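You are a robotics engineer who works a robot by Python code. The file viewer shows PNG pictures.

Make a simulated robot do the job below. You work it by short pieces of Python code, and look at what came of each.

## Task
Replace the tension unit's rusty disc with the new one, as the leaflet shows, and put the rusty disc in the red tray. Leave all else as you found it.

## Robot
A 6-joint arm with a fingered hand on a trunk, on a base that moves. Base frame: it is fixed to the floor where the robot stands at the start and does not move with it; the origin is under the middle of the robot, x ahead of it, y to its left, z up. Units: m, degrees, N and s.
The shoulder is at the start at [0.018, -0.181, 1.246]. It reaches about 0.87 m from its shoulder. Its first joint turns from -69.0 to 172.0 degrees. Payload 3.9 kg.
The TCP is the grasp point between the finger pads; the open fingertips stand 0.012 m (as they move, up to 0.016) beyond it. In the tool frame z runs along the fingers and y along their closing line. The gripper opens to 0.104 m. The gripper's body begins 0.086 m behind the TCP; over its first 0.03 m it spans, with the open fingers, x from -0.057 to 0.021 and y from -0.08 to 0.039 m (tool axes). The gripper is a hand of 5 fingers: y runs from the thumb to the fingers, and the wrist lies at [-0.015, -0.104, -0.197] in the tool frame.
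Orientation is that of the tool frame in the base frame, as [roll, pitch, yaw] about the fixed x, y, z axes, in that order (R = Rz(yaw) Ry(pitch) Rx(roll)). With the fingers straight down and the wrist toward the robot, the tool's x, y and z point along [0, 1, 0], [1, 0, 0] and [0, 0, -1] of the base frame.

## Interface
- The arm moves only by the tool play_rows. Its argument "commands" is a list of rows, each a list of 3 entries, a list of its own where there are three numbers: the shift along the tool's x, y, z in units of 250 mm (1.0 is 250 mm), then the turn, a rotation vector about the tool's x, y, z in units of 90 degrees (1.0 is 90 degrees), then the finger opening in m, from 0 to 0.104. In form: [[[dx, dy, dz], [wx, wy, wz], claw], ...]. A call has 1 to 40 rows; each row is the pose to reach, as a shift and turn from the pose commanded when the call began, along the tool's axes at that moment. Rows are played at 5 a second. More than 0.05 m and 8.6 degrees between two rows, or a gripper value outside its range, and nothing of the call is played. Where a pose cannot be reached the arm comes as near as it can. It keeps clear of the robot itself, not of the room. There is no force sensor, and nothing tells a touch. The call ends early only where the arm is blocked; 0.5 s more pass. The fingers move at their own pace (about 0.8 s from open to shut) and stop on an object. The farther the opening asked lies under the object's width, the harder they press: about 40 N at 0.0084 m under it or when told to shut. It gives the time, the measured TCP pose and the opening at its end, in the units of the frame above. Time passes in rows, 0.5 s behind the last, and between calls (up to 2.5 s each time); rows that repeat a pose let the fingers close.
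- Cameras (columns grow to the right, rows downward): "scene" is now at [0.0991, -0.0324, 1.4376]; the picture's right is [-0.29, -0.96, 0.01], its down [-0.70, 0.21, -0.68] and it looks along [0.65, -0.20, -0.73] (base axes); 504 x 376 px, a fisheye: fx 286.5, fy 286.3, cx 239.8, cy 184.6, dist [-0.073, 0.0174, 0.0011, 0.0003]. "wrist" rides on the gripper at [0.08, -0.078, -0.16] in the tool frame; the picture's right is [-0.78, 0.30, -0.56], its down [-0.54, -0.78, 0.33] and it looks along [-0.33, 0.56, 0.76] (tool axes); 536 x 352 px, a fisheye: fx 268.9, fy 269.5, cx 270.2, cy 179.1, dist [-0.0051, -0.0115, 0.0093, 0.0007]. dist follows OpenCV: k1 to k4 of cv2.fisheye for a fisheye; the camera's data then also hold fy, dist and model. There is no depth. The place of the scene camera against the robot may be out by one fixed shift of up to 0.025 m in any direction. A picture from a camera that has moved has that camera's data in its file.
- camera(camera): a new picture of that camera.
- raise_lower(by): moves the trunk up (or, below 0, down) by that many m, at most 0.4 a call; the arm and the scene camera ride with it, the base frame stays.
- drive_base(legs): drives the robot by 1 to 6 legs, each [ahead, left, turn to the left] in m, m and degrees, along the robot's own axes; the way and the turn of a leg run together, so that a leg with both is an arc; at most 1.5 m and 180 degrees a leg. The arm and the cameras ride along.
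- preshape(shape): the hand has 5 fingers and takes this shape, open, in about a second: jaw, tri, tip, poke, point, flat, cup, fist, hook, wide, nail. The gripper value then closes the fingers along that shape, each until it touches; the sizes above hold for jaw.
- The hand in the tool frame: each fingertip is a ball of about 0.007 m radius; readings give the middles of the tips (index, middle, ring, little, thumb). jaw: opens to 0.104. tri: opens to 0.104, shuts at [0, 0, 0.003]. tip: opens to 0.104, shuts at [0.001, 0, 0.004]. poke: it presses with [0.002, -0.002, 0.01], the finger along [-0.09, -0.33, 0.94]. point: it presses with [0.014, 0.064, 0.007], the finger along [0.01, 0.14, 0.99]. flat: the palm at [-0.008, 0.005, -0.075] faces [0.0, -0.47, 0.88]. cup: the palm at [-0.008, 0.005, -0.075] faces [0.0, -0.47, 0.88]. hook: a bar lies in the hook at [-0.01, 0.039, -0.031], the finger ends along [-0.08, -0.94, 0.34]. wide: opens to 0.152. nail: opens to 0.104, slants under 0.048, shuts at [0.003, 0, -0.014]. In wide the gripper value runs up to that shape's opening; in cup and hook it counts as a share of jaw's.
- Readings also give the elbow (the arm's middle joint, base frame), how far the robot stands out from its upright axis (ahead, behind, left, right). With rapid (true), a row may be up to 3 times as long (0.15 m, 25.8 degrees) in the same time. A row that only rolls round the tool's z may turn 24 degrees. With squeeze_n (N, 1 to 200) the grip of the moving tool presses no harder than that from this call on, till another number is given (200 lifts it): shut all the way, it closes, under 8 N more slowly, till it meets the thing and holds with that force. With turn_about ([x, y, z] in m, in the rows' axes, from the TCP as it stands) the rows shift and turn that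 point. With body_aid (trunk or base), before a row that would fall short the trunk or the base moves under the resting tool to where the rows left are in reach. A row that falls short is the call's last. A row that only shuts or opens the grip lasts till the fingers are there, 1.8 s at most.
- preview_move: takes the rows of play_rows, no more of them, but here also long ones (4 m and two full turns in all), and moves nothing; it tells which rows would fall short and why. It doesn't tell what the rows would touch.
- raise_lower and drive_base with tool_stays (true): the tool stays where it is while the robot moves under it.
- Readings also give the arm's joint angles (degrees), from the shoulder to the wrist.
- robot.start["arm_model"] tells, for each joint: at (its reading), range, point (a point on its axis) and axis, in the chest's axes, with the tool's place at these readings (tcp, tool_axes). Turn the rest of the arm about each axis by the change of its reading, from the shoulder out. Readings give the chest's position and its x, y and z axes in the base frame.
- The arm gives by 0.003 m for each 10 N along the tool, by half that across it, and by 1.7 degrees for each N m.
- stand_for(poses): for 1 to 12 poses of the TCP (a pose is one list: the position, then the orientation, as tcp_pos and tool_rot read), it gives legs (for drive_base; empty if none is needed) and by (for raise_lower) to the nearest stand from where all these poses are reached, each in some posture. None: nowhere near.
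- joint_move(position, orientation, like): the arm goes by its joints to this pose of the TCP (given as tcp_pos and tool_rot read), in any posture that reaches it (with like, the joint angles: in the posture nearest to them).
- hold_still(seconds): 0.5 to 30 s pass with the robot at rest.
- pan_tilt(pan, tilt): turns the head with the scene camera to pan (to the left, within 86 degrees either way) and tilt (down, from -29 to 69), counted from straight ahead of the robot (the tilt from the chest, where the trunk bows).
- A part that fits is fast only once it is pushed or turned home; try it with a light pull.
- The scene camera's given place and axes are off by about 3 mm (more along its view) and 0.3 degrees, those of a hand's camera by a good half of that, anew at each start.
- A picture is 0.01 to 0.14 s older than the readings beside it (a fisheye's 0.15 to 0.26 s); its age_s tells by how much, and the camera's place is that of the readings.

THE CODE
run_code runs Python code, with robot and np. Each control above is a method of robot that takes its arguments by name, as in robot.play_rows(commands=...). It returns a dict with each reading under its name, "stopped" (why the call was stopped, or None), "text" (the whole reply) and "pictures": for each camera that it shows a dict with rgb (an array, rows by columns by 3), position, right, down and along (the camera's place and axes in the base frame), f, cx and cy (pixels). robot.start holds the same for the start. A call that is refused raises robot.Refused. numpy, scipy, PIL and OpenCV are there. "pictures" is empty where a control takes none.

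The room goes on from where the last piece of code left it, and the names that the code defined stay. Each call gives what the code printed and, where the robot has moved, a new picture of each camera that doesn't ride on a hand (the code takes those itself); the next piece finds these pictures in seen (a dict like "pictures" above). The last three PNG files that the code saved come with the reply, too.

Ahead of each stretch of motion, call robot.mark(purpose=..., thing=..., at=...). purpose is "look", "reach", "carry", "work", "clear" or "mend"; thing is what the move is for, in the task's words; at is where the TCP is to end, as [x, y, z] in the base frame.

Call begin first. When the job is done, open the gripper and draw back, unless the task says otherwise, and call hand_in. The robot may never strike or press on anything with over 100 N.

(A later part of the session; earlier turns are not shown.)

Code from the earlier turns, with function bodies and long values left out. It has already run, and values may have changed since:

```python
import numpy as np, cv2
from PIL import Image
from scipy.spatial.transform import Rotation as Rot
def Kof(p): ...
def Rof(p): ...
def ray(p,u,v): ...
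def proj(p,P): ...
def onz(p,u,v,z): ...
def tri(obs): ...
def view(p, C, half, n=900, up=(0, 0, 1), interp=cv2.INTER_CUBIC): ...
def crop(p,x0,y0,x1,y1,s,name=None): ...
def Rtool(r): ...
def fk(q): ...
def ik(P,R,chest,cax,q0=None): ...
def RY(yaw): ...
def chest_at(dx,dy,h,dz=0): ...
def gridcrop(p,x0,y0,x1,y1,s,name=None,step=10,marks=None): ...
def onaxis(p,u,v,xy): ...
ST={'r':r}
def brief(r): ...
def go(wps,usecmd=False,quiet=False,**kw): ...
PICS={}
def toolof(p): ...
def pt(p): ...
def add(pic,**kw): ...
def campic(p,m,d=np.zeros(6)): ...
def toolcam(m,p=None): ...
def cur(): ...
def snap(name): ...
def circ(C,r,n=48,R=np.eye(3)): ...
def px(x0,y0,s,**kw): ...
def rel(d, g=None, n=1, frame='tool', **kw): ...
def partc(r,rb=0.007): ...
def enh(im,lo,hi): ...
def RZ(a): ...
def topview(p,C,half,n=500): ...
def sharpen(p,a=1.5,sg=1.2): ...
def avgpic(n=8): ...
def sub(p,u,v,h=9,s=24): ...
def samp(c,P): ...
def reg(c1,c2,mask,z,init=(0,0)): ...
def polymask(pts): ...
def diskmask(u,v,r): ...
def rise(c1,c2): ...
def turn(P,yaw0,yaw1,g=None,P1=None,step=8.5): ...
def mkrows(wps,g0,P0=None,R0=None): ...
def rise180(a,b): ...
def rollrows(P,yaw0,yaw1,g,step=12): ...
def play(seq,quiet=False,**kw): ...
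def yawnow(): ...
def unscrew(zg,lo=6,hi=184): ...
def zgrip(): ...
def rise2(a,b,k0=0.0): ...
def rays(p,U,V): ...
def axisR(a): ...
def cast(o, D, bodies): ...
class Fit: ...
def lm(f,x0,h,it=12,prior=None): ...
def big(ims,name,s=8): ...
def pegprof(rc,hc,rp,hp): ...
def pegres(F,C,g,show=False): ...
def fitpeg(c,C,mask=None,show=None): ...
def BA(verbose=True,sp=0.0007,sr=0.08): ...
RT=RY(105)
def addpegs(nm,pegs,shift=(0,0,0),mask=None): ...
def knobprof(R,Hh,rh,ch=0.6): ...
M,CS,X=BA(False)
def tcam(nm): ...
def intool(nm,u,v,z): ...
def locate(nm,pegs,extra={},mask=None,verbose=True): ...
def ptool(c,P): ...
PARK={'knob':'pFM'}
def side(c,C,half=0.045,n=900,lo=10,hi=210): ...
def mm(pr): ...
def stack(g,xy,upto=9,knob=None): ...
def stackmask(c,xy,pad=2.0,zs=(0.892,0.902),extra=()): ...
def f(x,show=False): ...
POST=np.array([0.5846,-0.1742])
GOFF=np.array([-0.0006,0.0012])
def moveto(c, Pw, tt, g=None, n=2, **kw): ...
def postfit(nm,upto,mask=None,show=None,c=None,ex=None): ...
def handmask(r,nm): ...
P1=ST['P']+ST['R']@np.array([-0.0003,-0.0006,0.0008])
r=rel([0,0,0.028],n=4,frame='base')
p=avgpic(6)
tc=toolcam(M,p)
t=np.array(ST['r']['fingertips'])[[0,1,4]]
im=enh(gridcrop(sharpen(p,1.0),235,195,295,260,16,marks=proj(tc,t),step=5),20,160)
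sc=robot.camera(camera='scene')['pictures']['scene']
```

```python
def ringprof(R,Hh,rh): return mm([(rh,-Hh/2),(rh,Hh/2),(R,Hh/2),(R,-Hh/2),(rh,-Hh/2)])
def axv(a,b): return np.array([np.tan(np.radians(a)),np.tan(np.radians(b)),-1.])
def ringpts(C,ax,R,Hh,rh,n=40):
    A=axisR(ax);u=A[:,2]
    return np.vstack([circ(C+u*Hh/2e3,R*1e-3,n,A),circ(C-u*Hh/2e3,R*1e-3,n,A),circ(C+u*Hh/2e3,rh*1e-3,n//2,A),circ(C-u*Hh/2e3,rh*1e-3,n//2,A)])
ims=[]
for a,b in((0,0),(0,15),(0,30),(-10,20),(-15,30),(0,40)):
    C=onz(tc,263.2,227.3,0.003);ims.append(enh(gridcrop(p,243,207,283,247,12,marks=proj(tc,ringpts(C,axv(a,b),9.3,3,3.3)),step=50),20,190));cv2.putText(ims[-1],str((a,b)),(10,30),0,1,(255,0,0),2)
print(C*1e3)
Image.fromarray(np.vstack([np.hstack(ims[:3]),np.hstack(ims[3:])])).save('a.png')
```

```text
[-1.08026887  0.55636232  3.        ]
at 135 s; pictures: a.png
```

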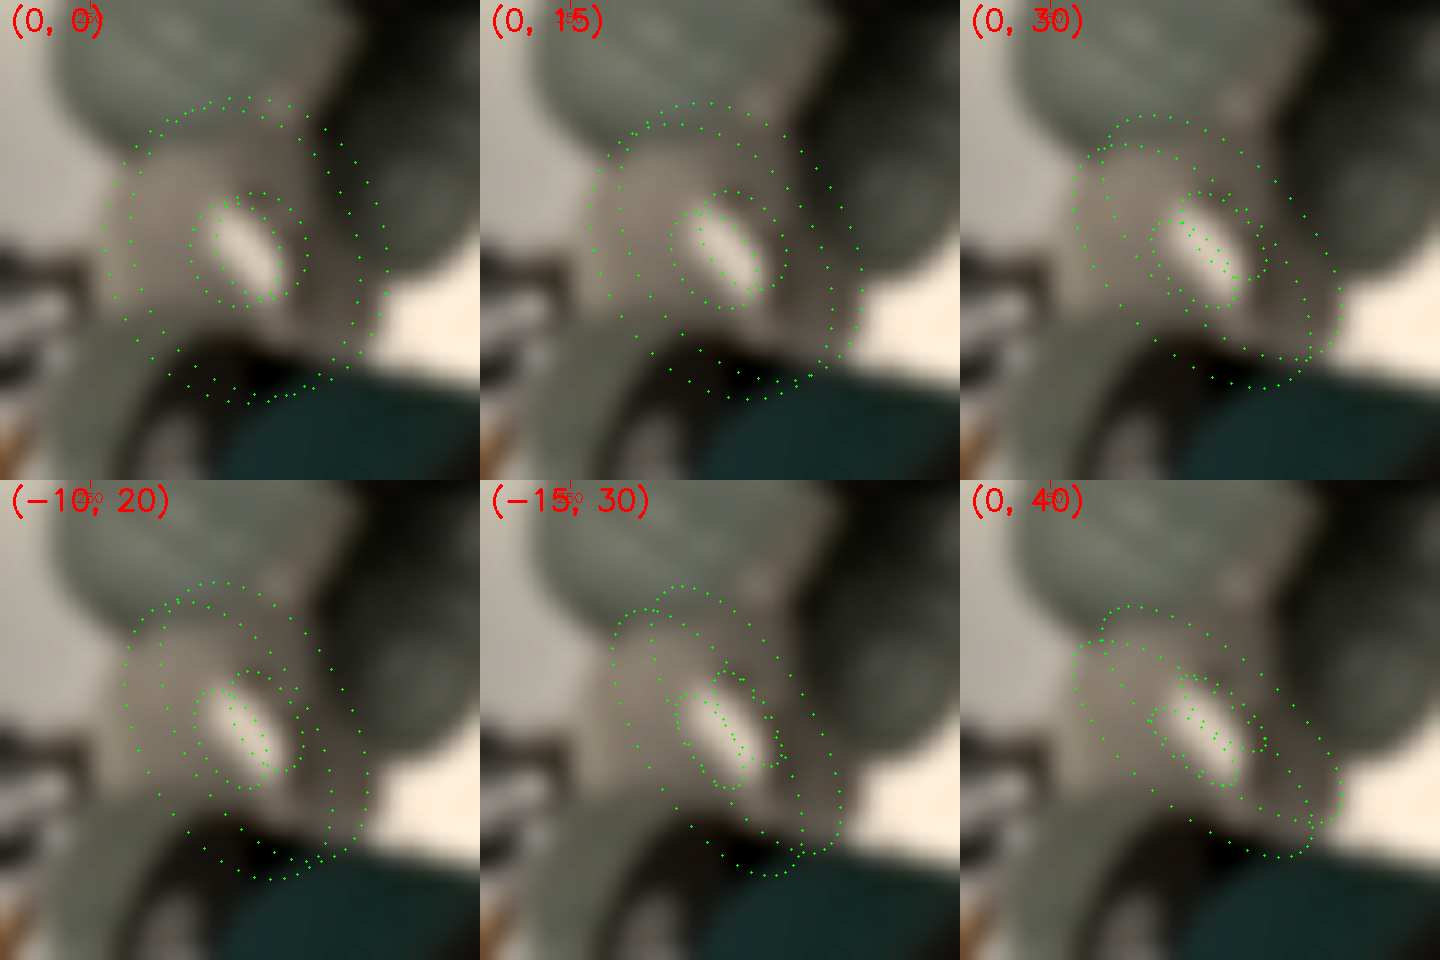

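```python
def hoverpath(Pg,off,zh,ztop=None):
    P,_=cur();H=np.r_[Pg[:2]-(RT@np.r_[off,0])[:2],zh];d=H-P;d[2]=0;u=d/np.linalg.norm(d)
    return [(P+u*0.02+[0,0,0.003],RT,None,0.015),(P+d*0.5+[0,0,(zh-P[2])*0.25],RT,None,0.035),(H-u*0.025+[0,0,0.012],RT,None,0.035),(H-u*0.004+[0,0,0.005],RT,None,0.025),(H,RT,None,0.02)]
r=go(hoverpath(X['pFL'],[-0.0005,0.0008],0.900),squeeze_n=3);partc(r)
p=snap('We');c=locate('We',['pNL','pNR','pNM']);print('peg tip in tool',(ptool(c,X['pFL']+[0,0,.01])*1e3).round(1))
Image.fromarray(enh(gridcrop(p,215,190,295,265,12,marks=proj(c,circ(X['pFL'],0.00625,24))),10,170)).save('a.png')
```

```text
t 137.6 tcp [0.7886, -0.0376, 0.9003] rot [179.9, 0.2, 105.2] w 0.0077 stopped None 
 tips [[0.0077, 0.0093, 0.0042], [-0.0081, 0.0103, 0.0037], [-0.0252, -0.0064, -0.061], [-0.0357, -0.008, -0.0657], [0.0, -0.0139, 0.0035]] 
 q [53.8, 0.3, 0.0, 41.0, 4.0, -57.0, -6.4] chest [0.0319, 0.0539, 1.2865]
 err mm [-0.3  0.6  0.3] rows 10
 circle through tips: centre [-0.9 -0.7] part dia 12.4 z [4.2 3.7 3.5]
tool from pic [ 0.7887 -0.0376  0.8981] [1.7986e+02 4.0000e-02 1.0511e+02] age 0.182
locate We [0.8 1.4 1.6] [-0.02  0.01 -0.01] res [ 0.  -0.   6.1 11.7 -0.7 -1. ] tool [ 0.7895 -0.0362  0.8997]
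peg tip in tool [-2.2 -0.4 24.6]
at 138 s; pictures: scene, a.png
```

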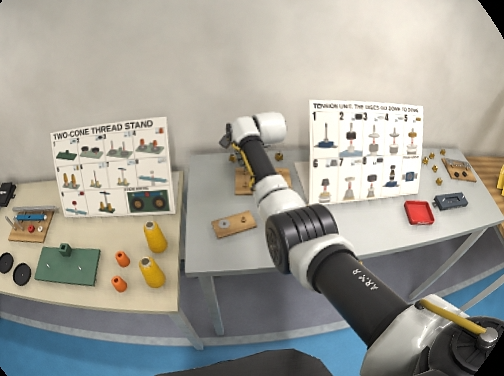

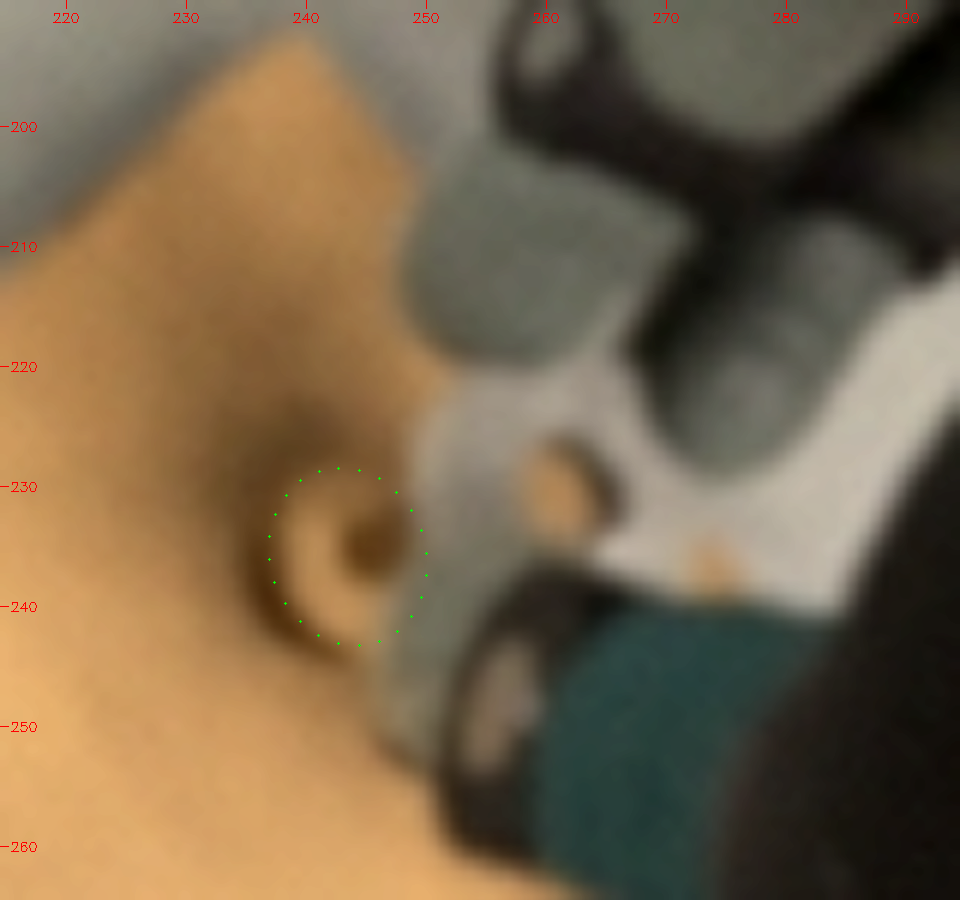

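```python
crop(PICS['We'],100,120,380,352,4,'a.png')
c=locate('We',['pNL','pNM'],{'bBL':(239.5,191.8)});print('peg tip in tool',(ptool(c,X['pFL']+[0,0,.01])*1e3).round(1))
sh=[];Cf,e=fitpeg(c,X['pFL'],~polymask([(249,215),(290,215),(290,260),(244,260),(244,243),(248,235)]),sh);print((Cf-X['pFL'])*1e3,e,(ptool(c,Cf+[0,0,.01])*1e3).round(1))
for z in(3,5,7): print((intool('We',261.3,230.7,z*1e-3)*1e3).round(1))
tc=tcam('We');C=intool('We',261.3,230.7,0.0055)
Image.fromarray(enh(gridcrop(PICS['We'],240,207,285,250,16,marks=proj(tc,ringpts(C,axv(0,0),9.5,2.5,3.4)),step=5),20,150)).save('b.png')
```

```text
locate We [1.1 1.5 0.7] [ 0.01 -0.    0.03] res [ 0.3  0.4 -0.2 -0.4 -0.4 -0.3] tool [ 0.7899 -0.0361  0.8988]
peg tip in tool [-2.3 -0.7 23.6]
[ 0.43945441 -0.45783957  0.        ] 2.54 [-2.8 -0.4 23.6]
[-0.6 -2.6  3. ]
[-1.5 -1.7  5. ]
[-2.5 -0.8  7. ]
at 138 s; pictures: a.png, b.png
```

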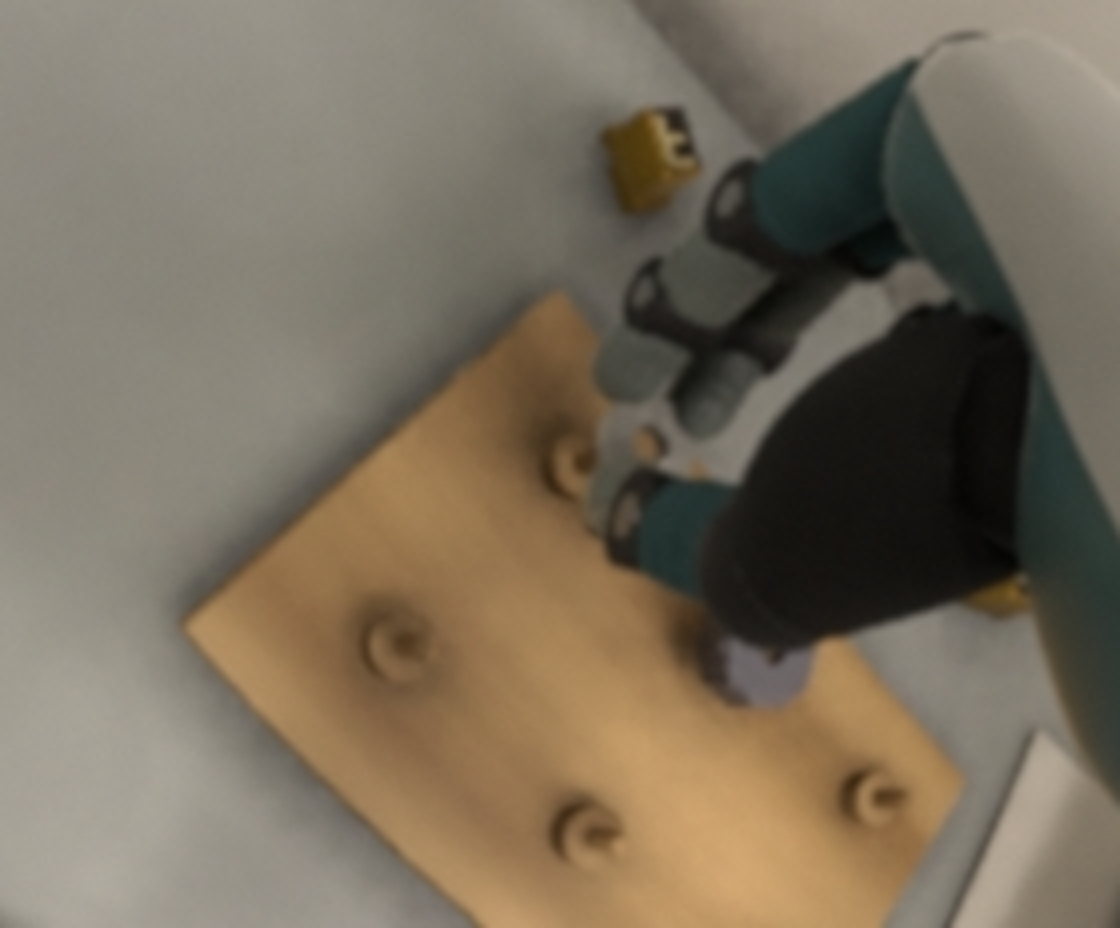

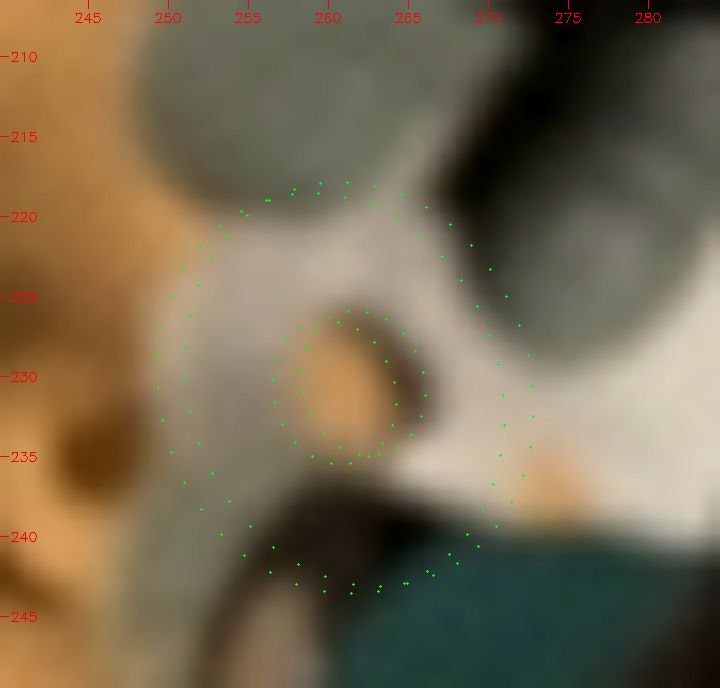

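```python
r=rel([-0.0008,0.0003,0.0145],n=2)
p=snap('Wf');c=locate('Wf',['pNL','pNM','pFR']);print('peg tip in tool',(ptool(c,X['pFL']+[0,0,.01])*1e3).round(1));partc(r)
Image.fromarray(enh(gridcrop(p,235,207,285,250,16,marks=proj(c,X['pFL']+[0,0,.01]),step=5),20,150)).save('b.png')
```

```text
t 138.5 tcp [0.7884, -0.0396, 0.8856] rot [179.9, 0.2, 105.1] w 0.0084 stopped None 
 tips [[0.0092, 0.0085, 0.0044], [-0.0081, 0.0103, 0.0037], [-0.0252, -0.0064, -0.061], [-0.0357, -0.008, -0.0657], [0.0, -0.0139, 0.0035]] 
 q [54.1, 0.4, 0.0, 37.9, 4.2, -54.3, -6.8] chest [0.032, 0.0539, 1.2865]
 err mm [-1.  -0.7  0.1] rows 2
tool from pic [ 0.7879 -0.0366  0.8849] [ 1.7994e+02 -2.0000e-02  1.0513e+02] age 0.167
locate Wf [ 1.8 -0.8 -0.2] [ 0.01 -0.01  0.02] res [ 0.1  0.1 -0.2 -0.  -0.  -0.4] tool [ 0.7897 -0.0375  0.8847]
peg tip in tool [-1.  -0.1  9.5]
 circle through tips: centre [-0.5 -0.6] part dia 12.6 z [4.4 3.7 3.5]
at 138 s; pictures: scene, b.png
```

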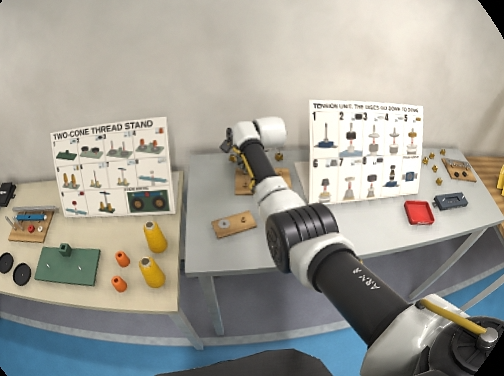

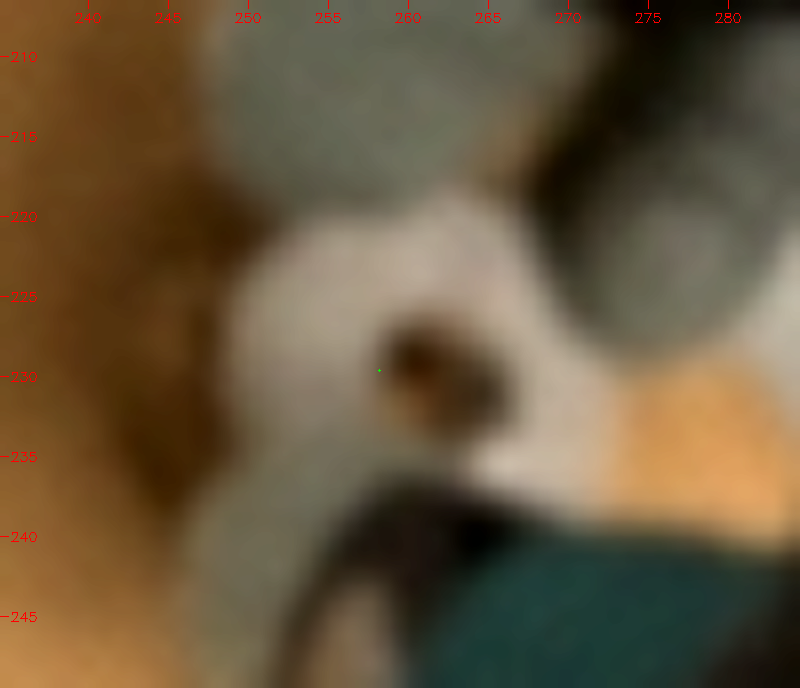

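```python
P0,R0=ST['P'].copy(),ST['R']
r=go([(P0+R0@np.array([0.0007,0.0011,0.002]),None,None,0.01),(P0+R0@np.array([0.0006,0.0009,0.012]),None,None,0.004)],usecmd=True)
p=snap('Wg');c=locate('Wg',['pNL','pNM','pFR']);print('peg tip in tool',(ptool(c,X['pFL']+[0,0,.01])*1e3).round(1));partc(r)
Image.fromarray(enh(gridcrop(p,235,207,285,250,16,marks=proj(c,X['pFL']+[0,0,.01]),step=5),20,150)).save('b.png')
```

```text
t 139.5 tcp [0.789, -0.0371, 0.8739] rot [179.9, 0.1, 105.2] w 0.0088 stopped None 
 tips [[0.0092, 0.0085, 0.0044], [-0.0081, 0.0103, 0.0037], [-0.0252, -0.0064, -0.061], [-0.0357, -0.008, -0.0657], [0.0, -0.0139, 0.0035]] 
 q [55.1, 0.3, 0.0, 33.7, 4.4, -51.1, -7.0] chest [0.032, 0.0539, 1.2865]
 err mm [-1.1  1.   0.4] rows 4
tool from pic [ 0.7895 -0.038   0.8734] [1.7988e+02 1.0000e-02 1.0518e+02] age 0.186
locate Wg [ 1.6  0.7 -0. ] [ 0.01 -0.01 -0.04] res [ 0.2 -0.1 -0.2 -0.1 -0.   0.3] tool [ 0.7911 -0.0373  0.8734]
peg tip in tool [-0.8 -1.6 -1.8]
 circle through tips: centre [-0.5 -0.6] part dia 12.6 z [4.4 3.7 3.5]
at 140 s; pictures: scene, b.png
```

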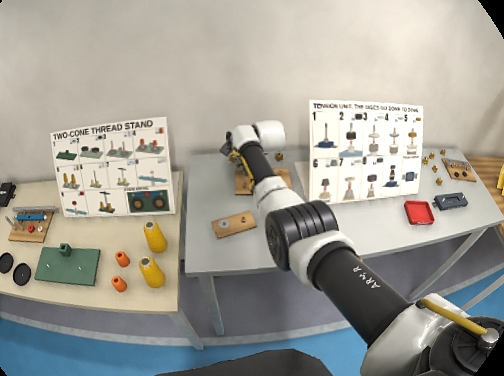

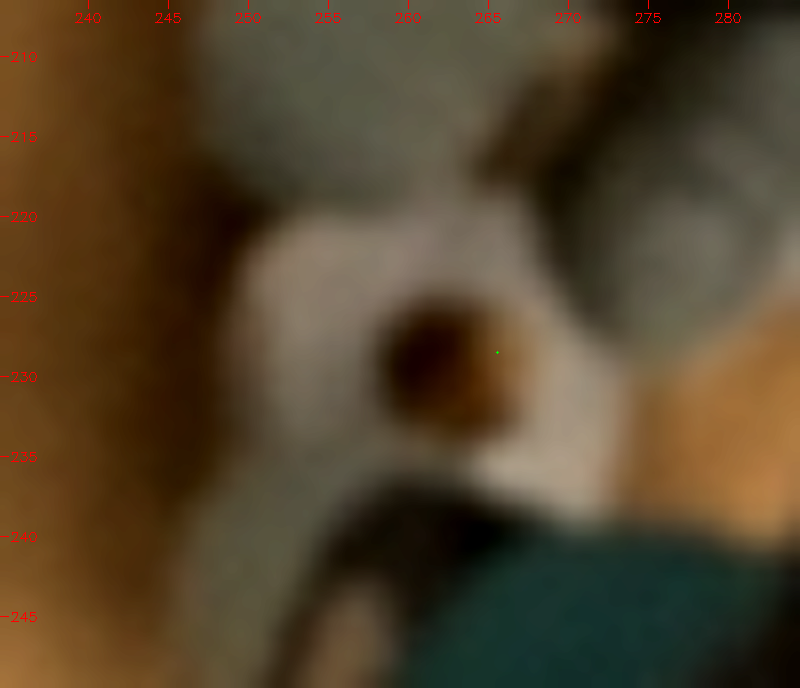

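```python
PARK['washer']='pFL'
def release_up(g=0.032,thing='',nm=None):
    P0=ST['P'].copy();robot.mark(purpose='clear',thing=thing,at=[float(v) for v in P0+[0,0,0.03]])
    r=go([(P0,None,g,0.01),(P0+[0,0,0.012],None,None,0.012),(P0+[-0.002,-0.001,0.030],None,None,0.025)],usecmd=True,quiet=True)
    if nm: snap(nm)
def to_post(zh,g=None,off=GOFF,zc=0.966):
    P,_=cur();H=np.r_[POST-(RT@np.r_[off,0])[:2],zh];d=H-P;d[2]=0;u=d/np.linalg.norm(d);Hc=np.r_[H[:2],zc]
    return go([(P+d*0.25+[0,0,(zc-P[2])*0.6],RT,None,0.035),(Hc-u*0.06+[0,0,0.002],RT,g,0.04),(Hc-u*0.008,RT,None,0.03),(np.r_[H[:2],(zc+zh)/2],RT,None,0.02),(H,RT,None,0.02)])
release_up(0.032,'washer of the tension unit','Wh')
robot.mark(purpose='reach',thing='spring of the tension unit',at=[0.584,-0.174,0.92])
r=to_post(0.945,0.032)
p=snap('Sa');c=locate('Sa',['pS','pNL','pNM'])
xy=postfit('Sa',6,handmask(r,'Sa'),'b.png');print('post in tool',(ptool(c,[*xy,0.917])*1e3).round(1))
Image.fromarray(np.hstack([enh(gridcrop(p,205,195,285,270,9),10,170),enh(gridcrop(PICS['Wh'],205,195,285,270,9),10,170)])).save('a.png')
```

```text
err mm [-1.6  0.5  0.7] rows 3
tool from pic [ 0.7865 -0.0388  0.9032] [1.7984e+02 3.0000e-02 1.0520e+02] age 0.19
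t 144.9 tcp [0.5839, -0.1724, 0.9457] rot [-179.8, -0.2, 105.1] w 0.0313 stopped None 
 tips [[0.0089, 0.0231, 0.0041], [-0.0081, 0.0227, 0.0038], [-0.0257, -0.0074, -0.0558], [-0.037, -0.0084, -0.0619], [0.0002, -0.0238, 0.004]] 
 q [12.1, 25.6, 0.0, 114.0, 26.1, -86.0, 5.8] chest [0.0302, 0.0522, 1.2872]
 err mm [0.6 1.5 0.7] rows 11
tool from pic [ 0.5845 -0.172   0.9445] [-179.82   -0.24  105.06] age 0.164
locate Sa [-0.5 -1.4  1.6] [-0.   -0.05  0.01] res [-0.5  0.5  0.3 -0.1  0.3 -0.3] tool [ 0.584  -0.1734  0.9461]
post offset [ 0.1 -0.1] 9.43
post in tool [-1.2  0.5 29.1]
at 145 s; pictures: scene, b.png, a.png
```

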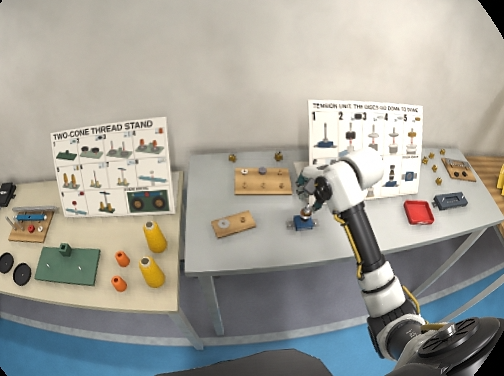

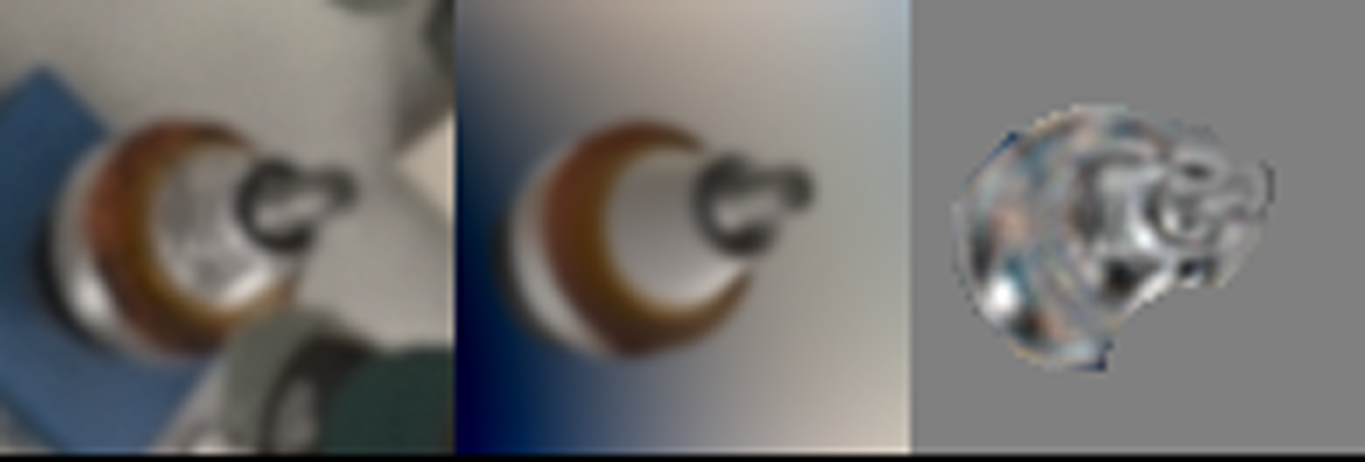

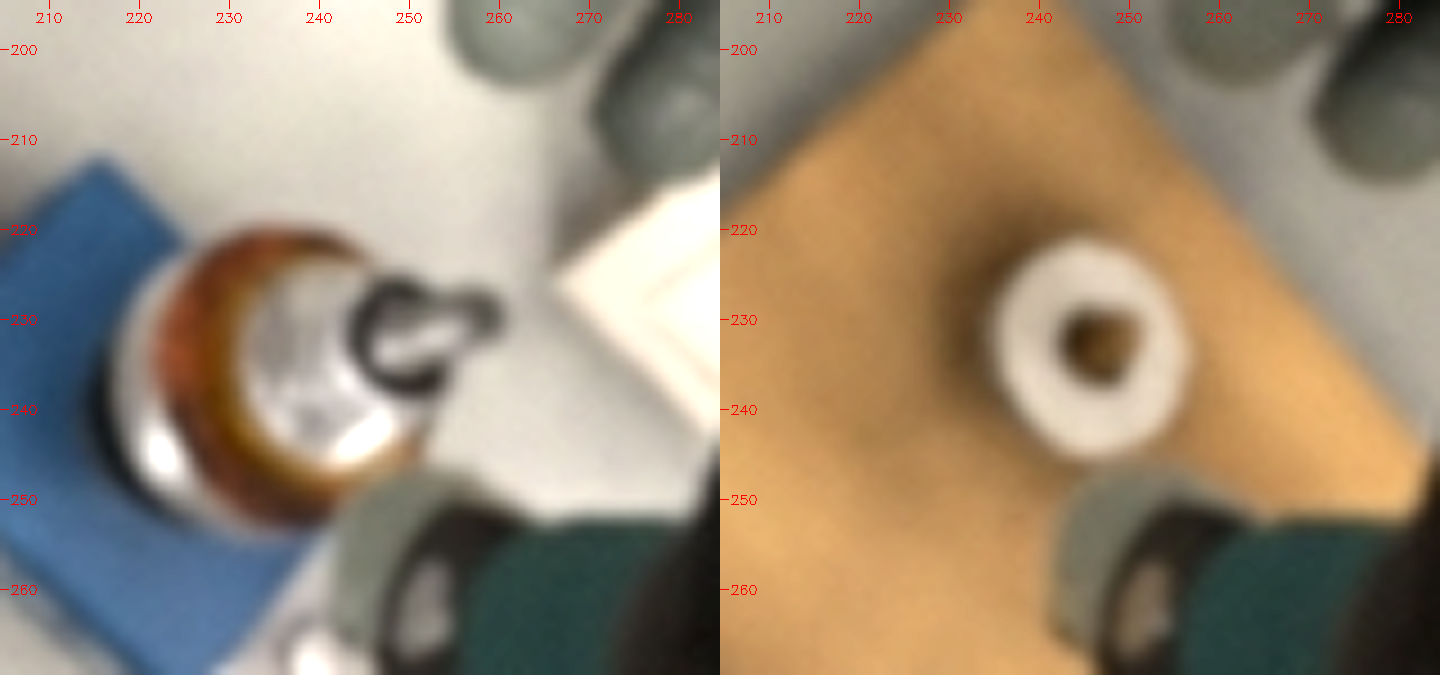

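```python
def grab(c,Pw,zt=0.0038,sq=3,g1=None,gpre=None,off=GOFF):
    d=ptool(c,Pw)-np.array([*off,zt]);print('shift',(d*1e3).round(1));P1=ST['P']+ST['R']@d
    wps=[(P1+[0,0,0.004],None,gpre,0.012),(P1,None,gpre,0.01)]+([(P1,None,g1,0.01)] if g1 else [])+[(P1,None,0.0,0.01)]
    r=go(wps,usecmd=True,squeeze_n=sq);partc(r);return r
r=grab(c,[*xy,0.916],sq=4,gpre=0.026,g1=0.02)
p=snap('Sb');Image.fromarray(enh(gridcrop(p,215,190,295,265,12),10,170)).save('a.png')
```

```text
shift [-0.6 -0.7 26.3]
t 147.4 tcp [0.5846, -0.1742, 0.9196] rot [-179.8, -0.2, 105.1] w 0.0114 stopped None 
 tips [[0.0084, 0.0098, 0.0041], [-0.0088, 0.0105, 0.0022], [-0.0252, -0.0071, -0.0576], [-0.0354, -0.0079, -0.0631], [0.0, -0.014, 0.0027]] 
 q [10.0, 24.4, 0.0, 111.4, 24.8, -81.8, 4.2] chest [0.0303, 0.0523, 1.2872]
 err mm [1.9 0.5 0.9] rows 5
 circle through tips: centre [-0.6 -0.4] part dia 13.2 z [4.1 2.2 2.7]
tool from pic [ 0.5832 -0.175   0.9181] [-1.7975e+02 -1.1000e-01  1.0509e+02] age 0.186
at 147 s; pictures: scene, a.png
```

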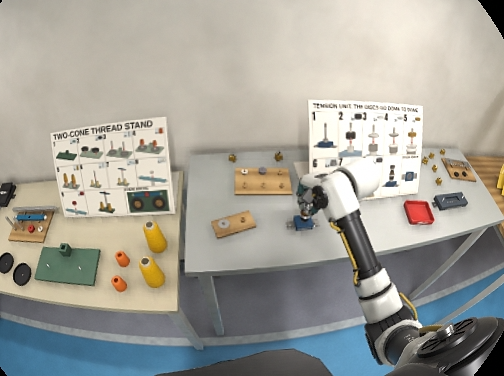

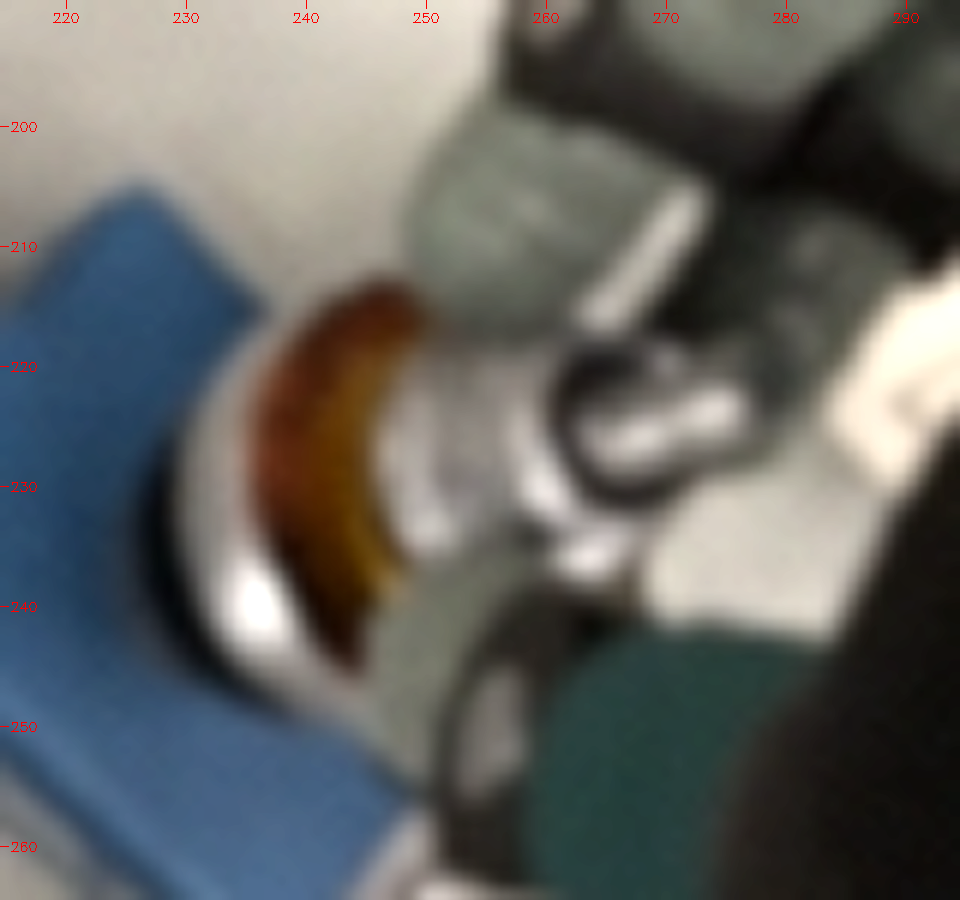

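```python
robot.mark(purpose='carry',thing='spring of the tension unit',at=[0.73,-0.0865,0.877])
r=rel([0,0,0.042],n=6,frame='base');partc(r)
p=snap('Sc');Image.fromarray(enh(gridcrop(p,205,190,295,265,12),10,170)).save('a.png')
```

```text
t 149.0 tcp [0.5848, -0.1744, 0.9604] rot [-179.8, -0.2, 105.1] w 0.0096 stopped None 
 tips [[0.0084, 0.0098, 0.0041], [-0.0083, 0.0099, 0.0036], [-0.025, -0.0059, -0.0625], [-0.0356, -0.0066, -0.0677], [0.0, -0.014, 0.0027]] 
 q [13.3, 26.7, 0.0, 115.2, 27.3, -88.1, 6.9] chest [0.0302, 0.0522, 1.2872]
 err mm [ 2.1  0.3 -0.3] rows 6
 circle through tips: centre [-0.  -0.6] part dia 12.8 z [4.1 3.6 2.7]
tool from pic [ 0.5858 -0.1743  0.96  ] [-1.7978e+02 -1.4000e-01  1.0502e+02] age 0.172
at 149 s; pictures: scene, a.png
```

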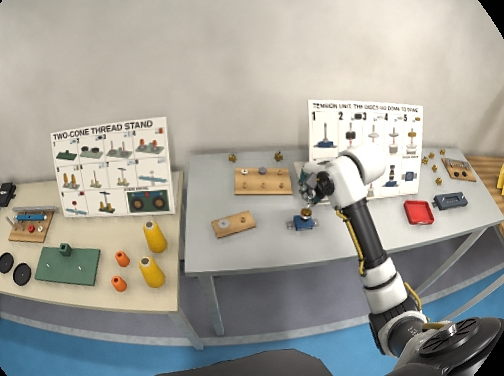

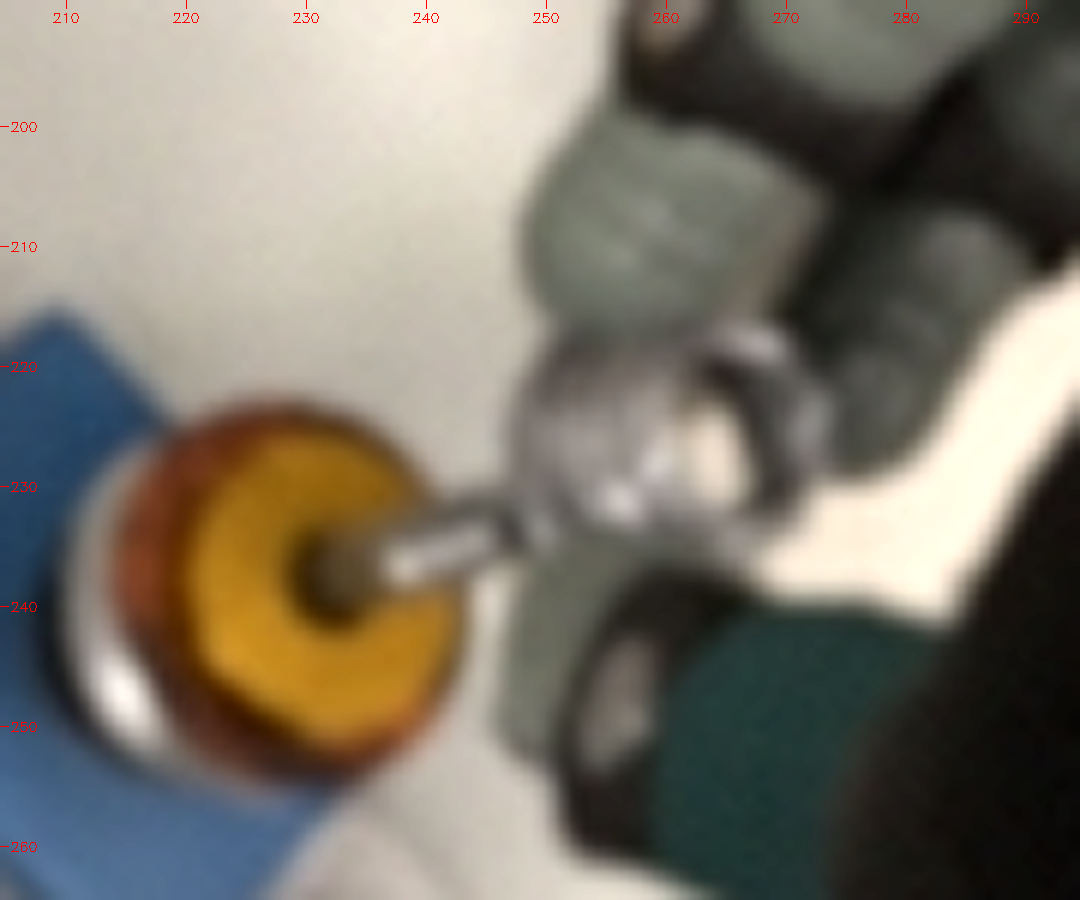

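```python
print((intool('Sc',266,225.3,-0.0046)*1e3).round(1))
r=go(hoverpath(X['pNM'],[-0.0003,0.0],0.897));partc(r)
p=snap('Sd');c=locate('Sd',['pNL','pNR'],{});print('peg tip in tool',(ptool(c,X['pNM']+[0,0,.01])*1e3).round(1))
def conepts(C,ax):
    A=axisR(ax);return np.vstack([circ(C,0.0058,20,A),circ(C-A[:,2]*0.0152,0.0095,30,A)])
C=intool('Sd',266,225.3,-0.0046)
Image.fromarray(enh(gridcrop(p,215,195,295,265,12,marks=np.vstack([proj(c,circ(X['pNM'],0.00625,24)),proj(tcam('Sd'),conepts(C,axv(0,0)))])),10,170)).save('a.png')
```

```text
[ 1.1 -0.6 -4.6]
t 151.1 tcp [0.7309, -0.0872, 0.9001] rot [179.8, -0.2, 105.2] w 0.0095 stopped None 
 tips [[0.0084, 0.0098, 0.0041], [-0.0083, 0.0099, 0.0036], [-0.025, -0.0059, -0.0625], [-0.0356, -0.0066, -0.0677], [0.0, -0.014, 0.0027]] 
 q [38.2, 5.2, 0.0, 69.4, 9.0, -70.0, -7.2] chest [0.0314, 0.0541, 1.2863]
 err mm [ 1.  -0.8  3.1] rows 8
 circle through tips: centre [-0.  -0.6] part dia 12.8 z [4.1 3.6 2.7]
tool from pic [ 0.7309 -0.0857  0.8978] [179.67  -0.18 105.18] age 0.177
locate Sd [ 1.5 -0.7  0.6] [ 0.01 -0.   -0.01] res [ 0.2  0.1 -0.3 -0.1] tool [ 0.7324 -0.0865  0.8984]
peg tip in tool [ 0.3 -2.5 23. ]
at 151 s; pictures: scene, a.png
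```

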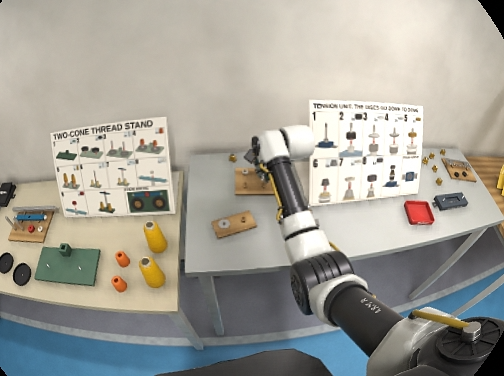

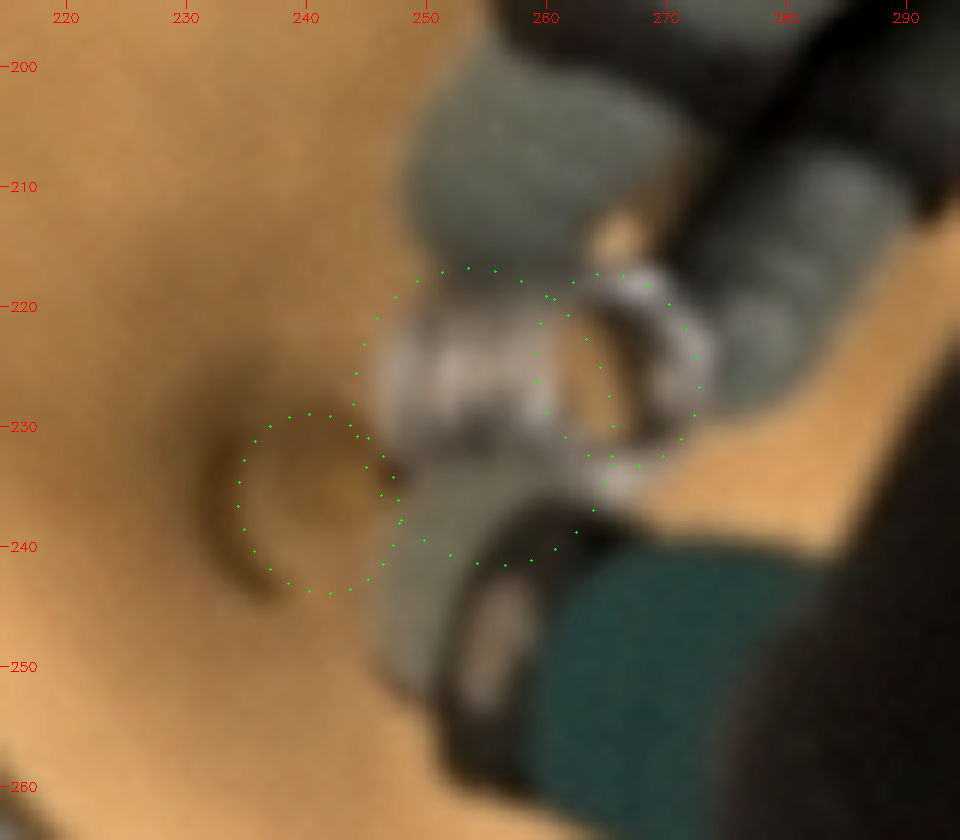

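```python
P0,R0=ST['P'].copy(),ST['R']
r=go([(P0+R0@np.array([0.001,-0.0026,0.009]),None,None,0.012),(P0+R0@np.array([0.001,-0.0028,0.0225]),None,None,0.0045)],usecmd=True)
p=snap('Se');c=locate('Se',['pNL','pNR']);print('peg tip in tool',(ptool(c,X['pNM']+[0,0,.01])*1e3).round(1));partc(r)
Image.fromarray(np.hstack([enh(gridcrop(PICS[k],235,200,285,250,14,marks=proj(c,X['pNM']+[0,0,.01]),step=5),10,160) for k in('Sd','Se')])).save('b.png')
```

```text
t 152.4 tcp [0.7269, -0.0855, 0.8783] rot [179.7, -0.2, 105.1] w 0.0106 stopped None 
 tips [[0.0084, 0.0098, 0.0041], [-0.0074, 0.0109, 0.004], [-0.0246, -0.0054, -0.0615], [-0.0356, -0.0066, -0.0677], [0.0006, -0.0132, 0.0026]] 
 q [36.7, 4.9, 0.0, 67.9, 8.8, -66.8, -7.5] chest [0.0314, 0.0543, 1.2863]
 err mm [-0.1  0.7  3.8] rows 5
tool from pic [ 0.7275 -0.0858  0.8758] [ 1.7966e+02 -1.2000e-01  1.0518e+02] age 0.179
locate Se [-1.3  0.9  1.1] [ 0.04 -0.   -0.08] res [ 0.3 -0.4 -2.3  1.8] tool [ 0.7262 -0.0849  0.8769]
peg tip in tool [-2.7  3.2  1.6]
 circle through tips: centre [-0.2 -0.1] part dia 12.3 z [4.1 4.  2.6]
at 152 s; pictures: scene, b.png
```

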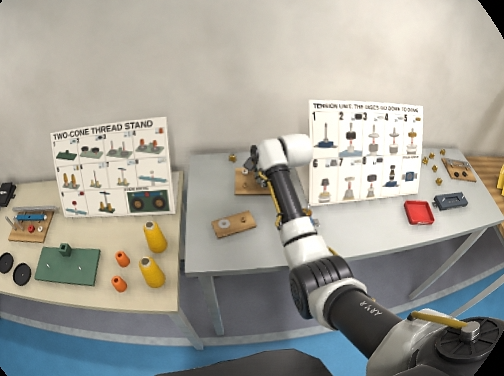

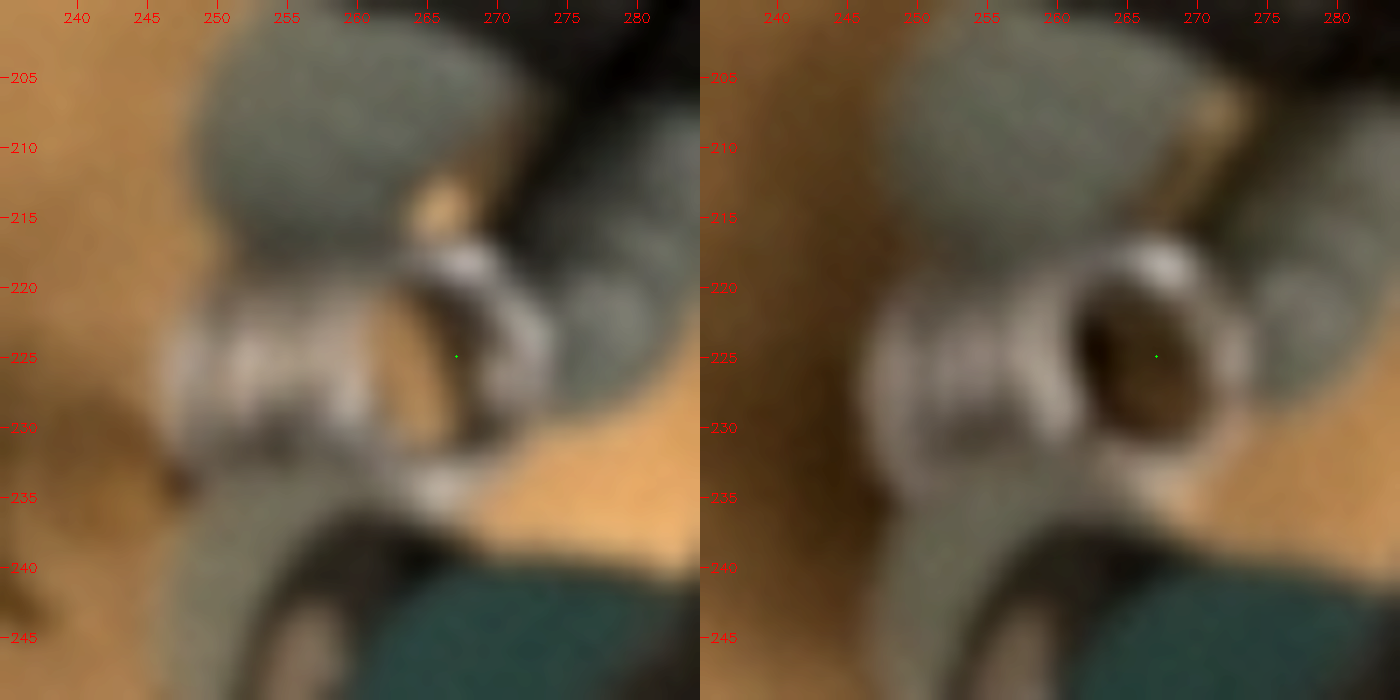

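```python
PARK['spring']='pNM'
release_up(0.03,'spring of the tension unit','Sf')
robot.mark(purpose='reach',thing='brass ring of the tension unit',at=[0.584,-0.174,0.909])
r=to_post(0.940,0.034)
p=snap('Fa');c=locate('Fa',['pS','pNL','pNR'])
xy=postfit('Fa',5,handmask(r,'Fa'),'b.png');print('post in tool',(ptool(c,[*xy,0.906])*1e3).round(1))
Image.fromarray(np.hstack([enh(gridcrop(p,205,195,285,270,9),10,170),enh(gridcrop(PICS['Sf'],205,195,285,270,9),10,170)])).save('a.png')
```

```text
err mm [-0.2  1.6  0.3] rows 3
tool from pic [ 0.7248 -0.0855  0.9045] [ 1.7960e+02 -1.4000e-01  1.0504e+02] age 0.166
t 156.2 tcp [0.583, -0.1748, 0.9418] rot [-179.9, -0.1, 105.1] w 0.0319 stopped None 
 tips [[0.008, 0.0241, 0.0043], [-0.0076, 0.0243, 0.0044], [-0.025, -0.0064, -0.0555], [-0.0372, -0.0086, -0.0617], [0.0003, -0.0246, 0.0031]] 
 q [11.3, 25.7, 0.0, 113.9, 25.9, -85.2, 5.7] chest [0.0307, 0.0521, 1.287]
 err mm [-0.3 -0.9  1.8] rows 8
tool from pic [ 0.5839 -0.1745  0.9397] [-1.7980e+02  1.0000e-02  1.0497e+02] age 0.187
locate Fa [-0.9 -0.2  5.8] [ 0.   -0.05  0.04] res [-0.6  0.5  0.2 -0.5  0.2 -0.1] tool [ 0.583  -0.1747  0.9455]
post offset [-0.2  0.2] 9.27
post in tool [ 0.3  1.6 39.5]
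at 156 s; pictures: scene, b.png, a.png
```

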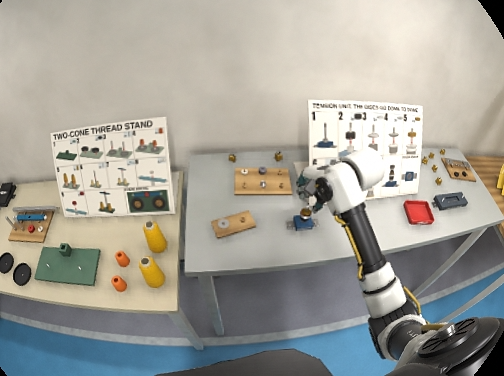

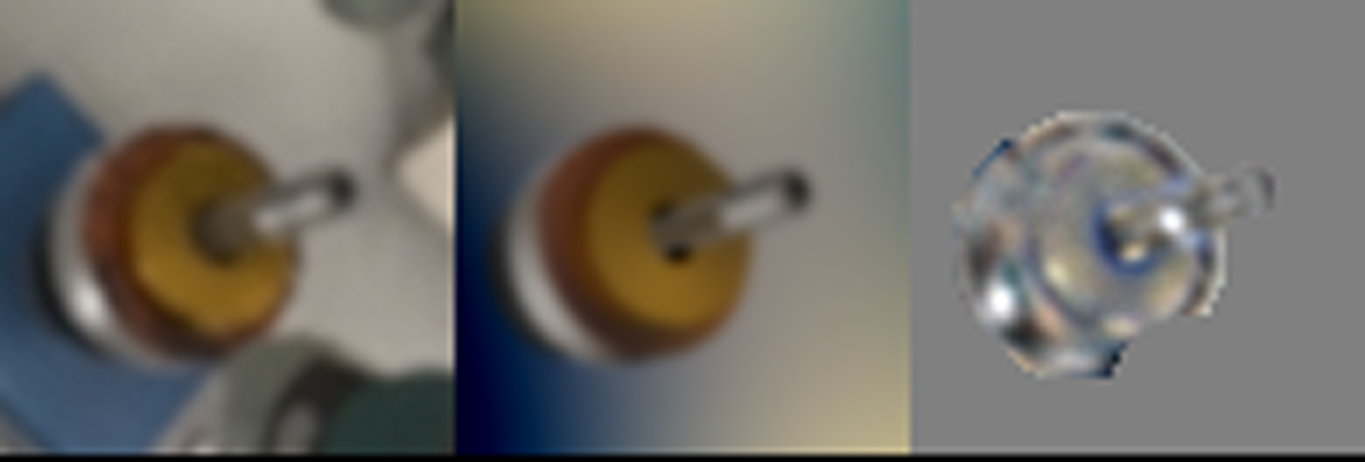

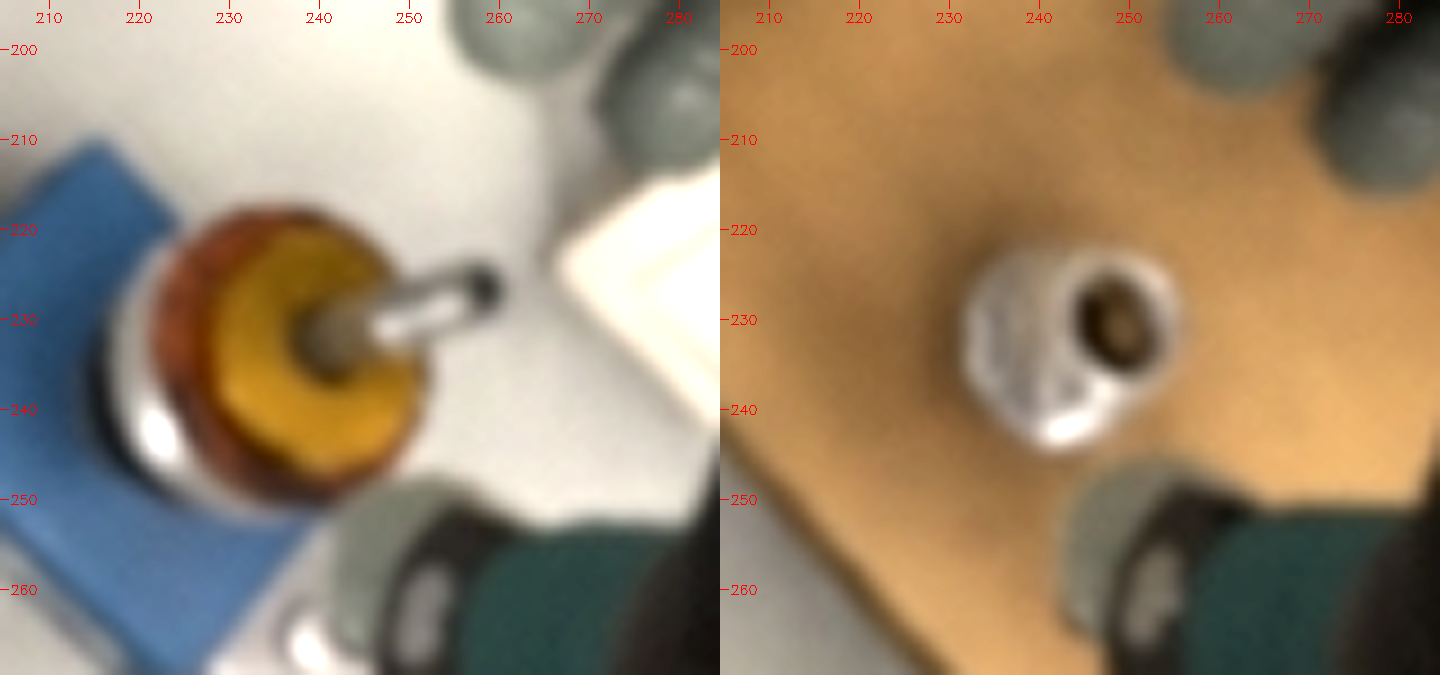

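```python
RT2=RT@Rot.from_euler('x',-2,degrees=True).as_matrix()
zc=cur()[0][2]-0.0003
d=np.array([0.0003+0.0004,0.0016-0.0009,0]);P1=ST['P']+ST['R']@d;P1[2]=ST['P'][2]+(0.9073+0.0036-zc)
Rn=ST['R']@Rot.from_euler('x',-2,degrees=True).as_matrix()
r=go([(P1+[0,0,0.005],Rn,0.032,0.013),(P1+[0,0,0.001],None,None,0.01),(P1,None,None,0.01)],usecmd=True)
p=snap('Fb');c=locate('Fb',['pS','pNL','pNR'])
xy=postfit('Fb',5,handmask(r,'Fb'),'b.png');print('ring top in tool',(ptool(c,[*xy,0.9083])*1e3).round(1))
Image.fromarray(enh(gridcrop(p,215,185,300,270,11,marks=proj(c,np.r_[circ([*xy,0.9083],0.011,24),circ([*xy,0.9021],0.0142,36)])),10,170)).save('a.png')
```

```text
t 157.5 tcp [0.5839, -0.1739, 0.9119] rot [178.1, 0.3, 105.0] w 0.0305 stopped None 
 tips [[0.0078, 0.0234, 0.0039], [-0.0076, 0.0235, 0.0044], [-0.025, -0.0064, -0.0555], [-0.0372, -0.0086, -0.0617], [0.0009, -0.024, 0.003]] 
 q [7.8, 24.4, 0.0, 111.9, 23.9, -78.1, 4.2] chest [0.0304, 0.052, 1.287]
 err mm [ 0.1 -0.8  1.4] rows 4
tool from pic [ 0.5835 -0.1743  0.9099] [178.15   0.22 105.01] age 0.173
locate Fb [-0.5  0.4  2.1] [-0.   -0.05  0.03] res [-0.6  0.2  0.3 -0.1  0.1 -0.2] tool [ 0.5831 -0.1739  0.912 ]
post offset [-0.4  0.1] 9.33
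ring top in tool [-0.5  0.9  3.7]
at 157 s; pictures: scene, b.png, a.png
```

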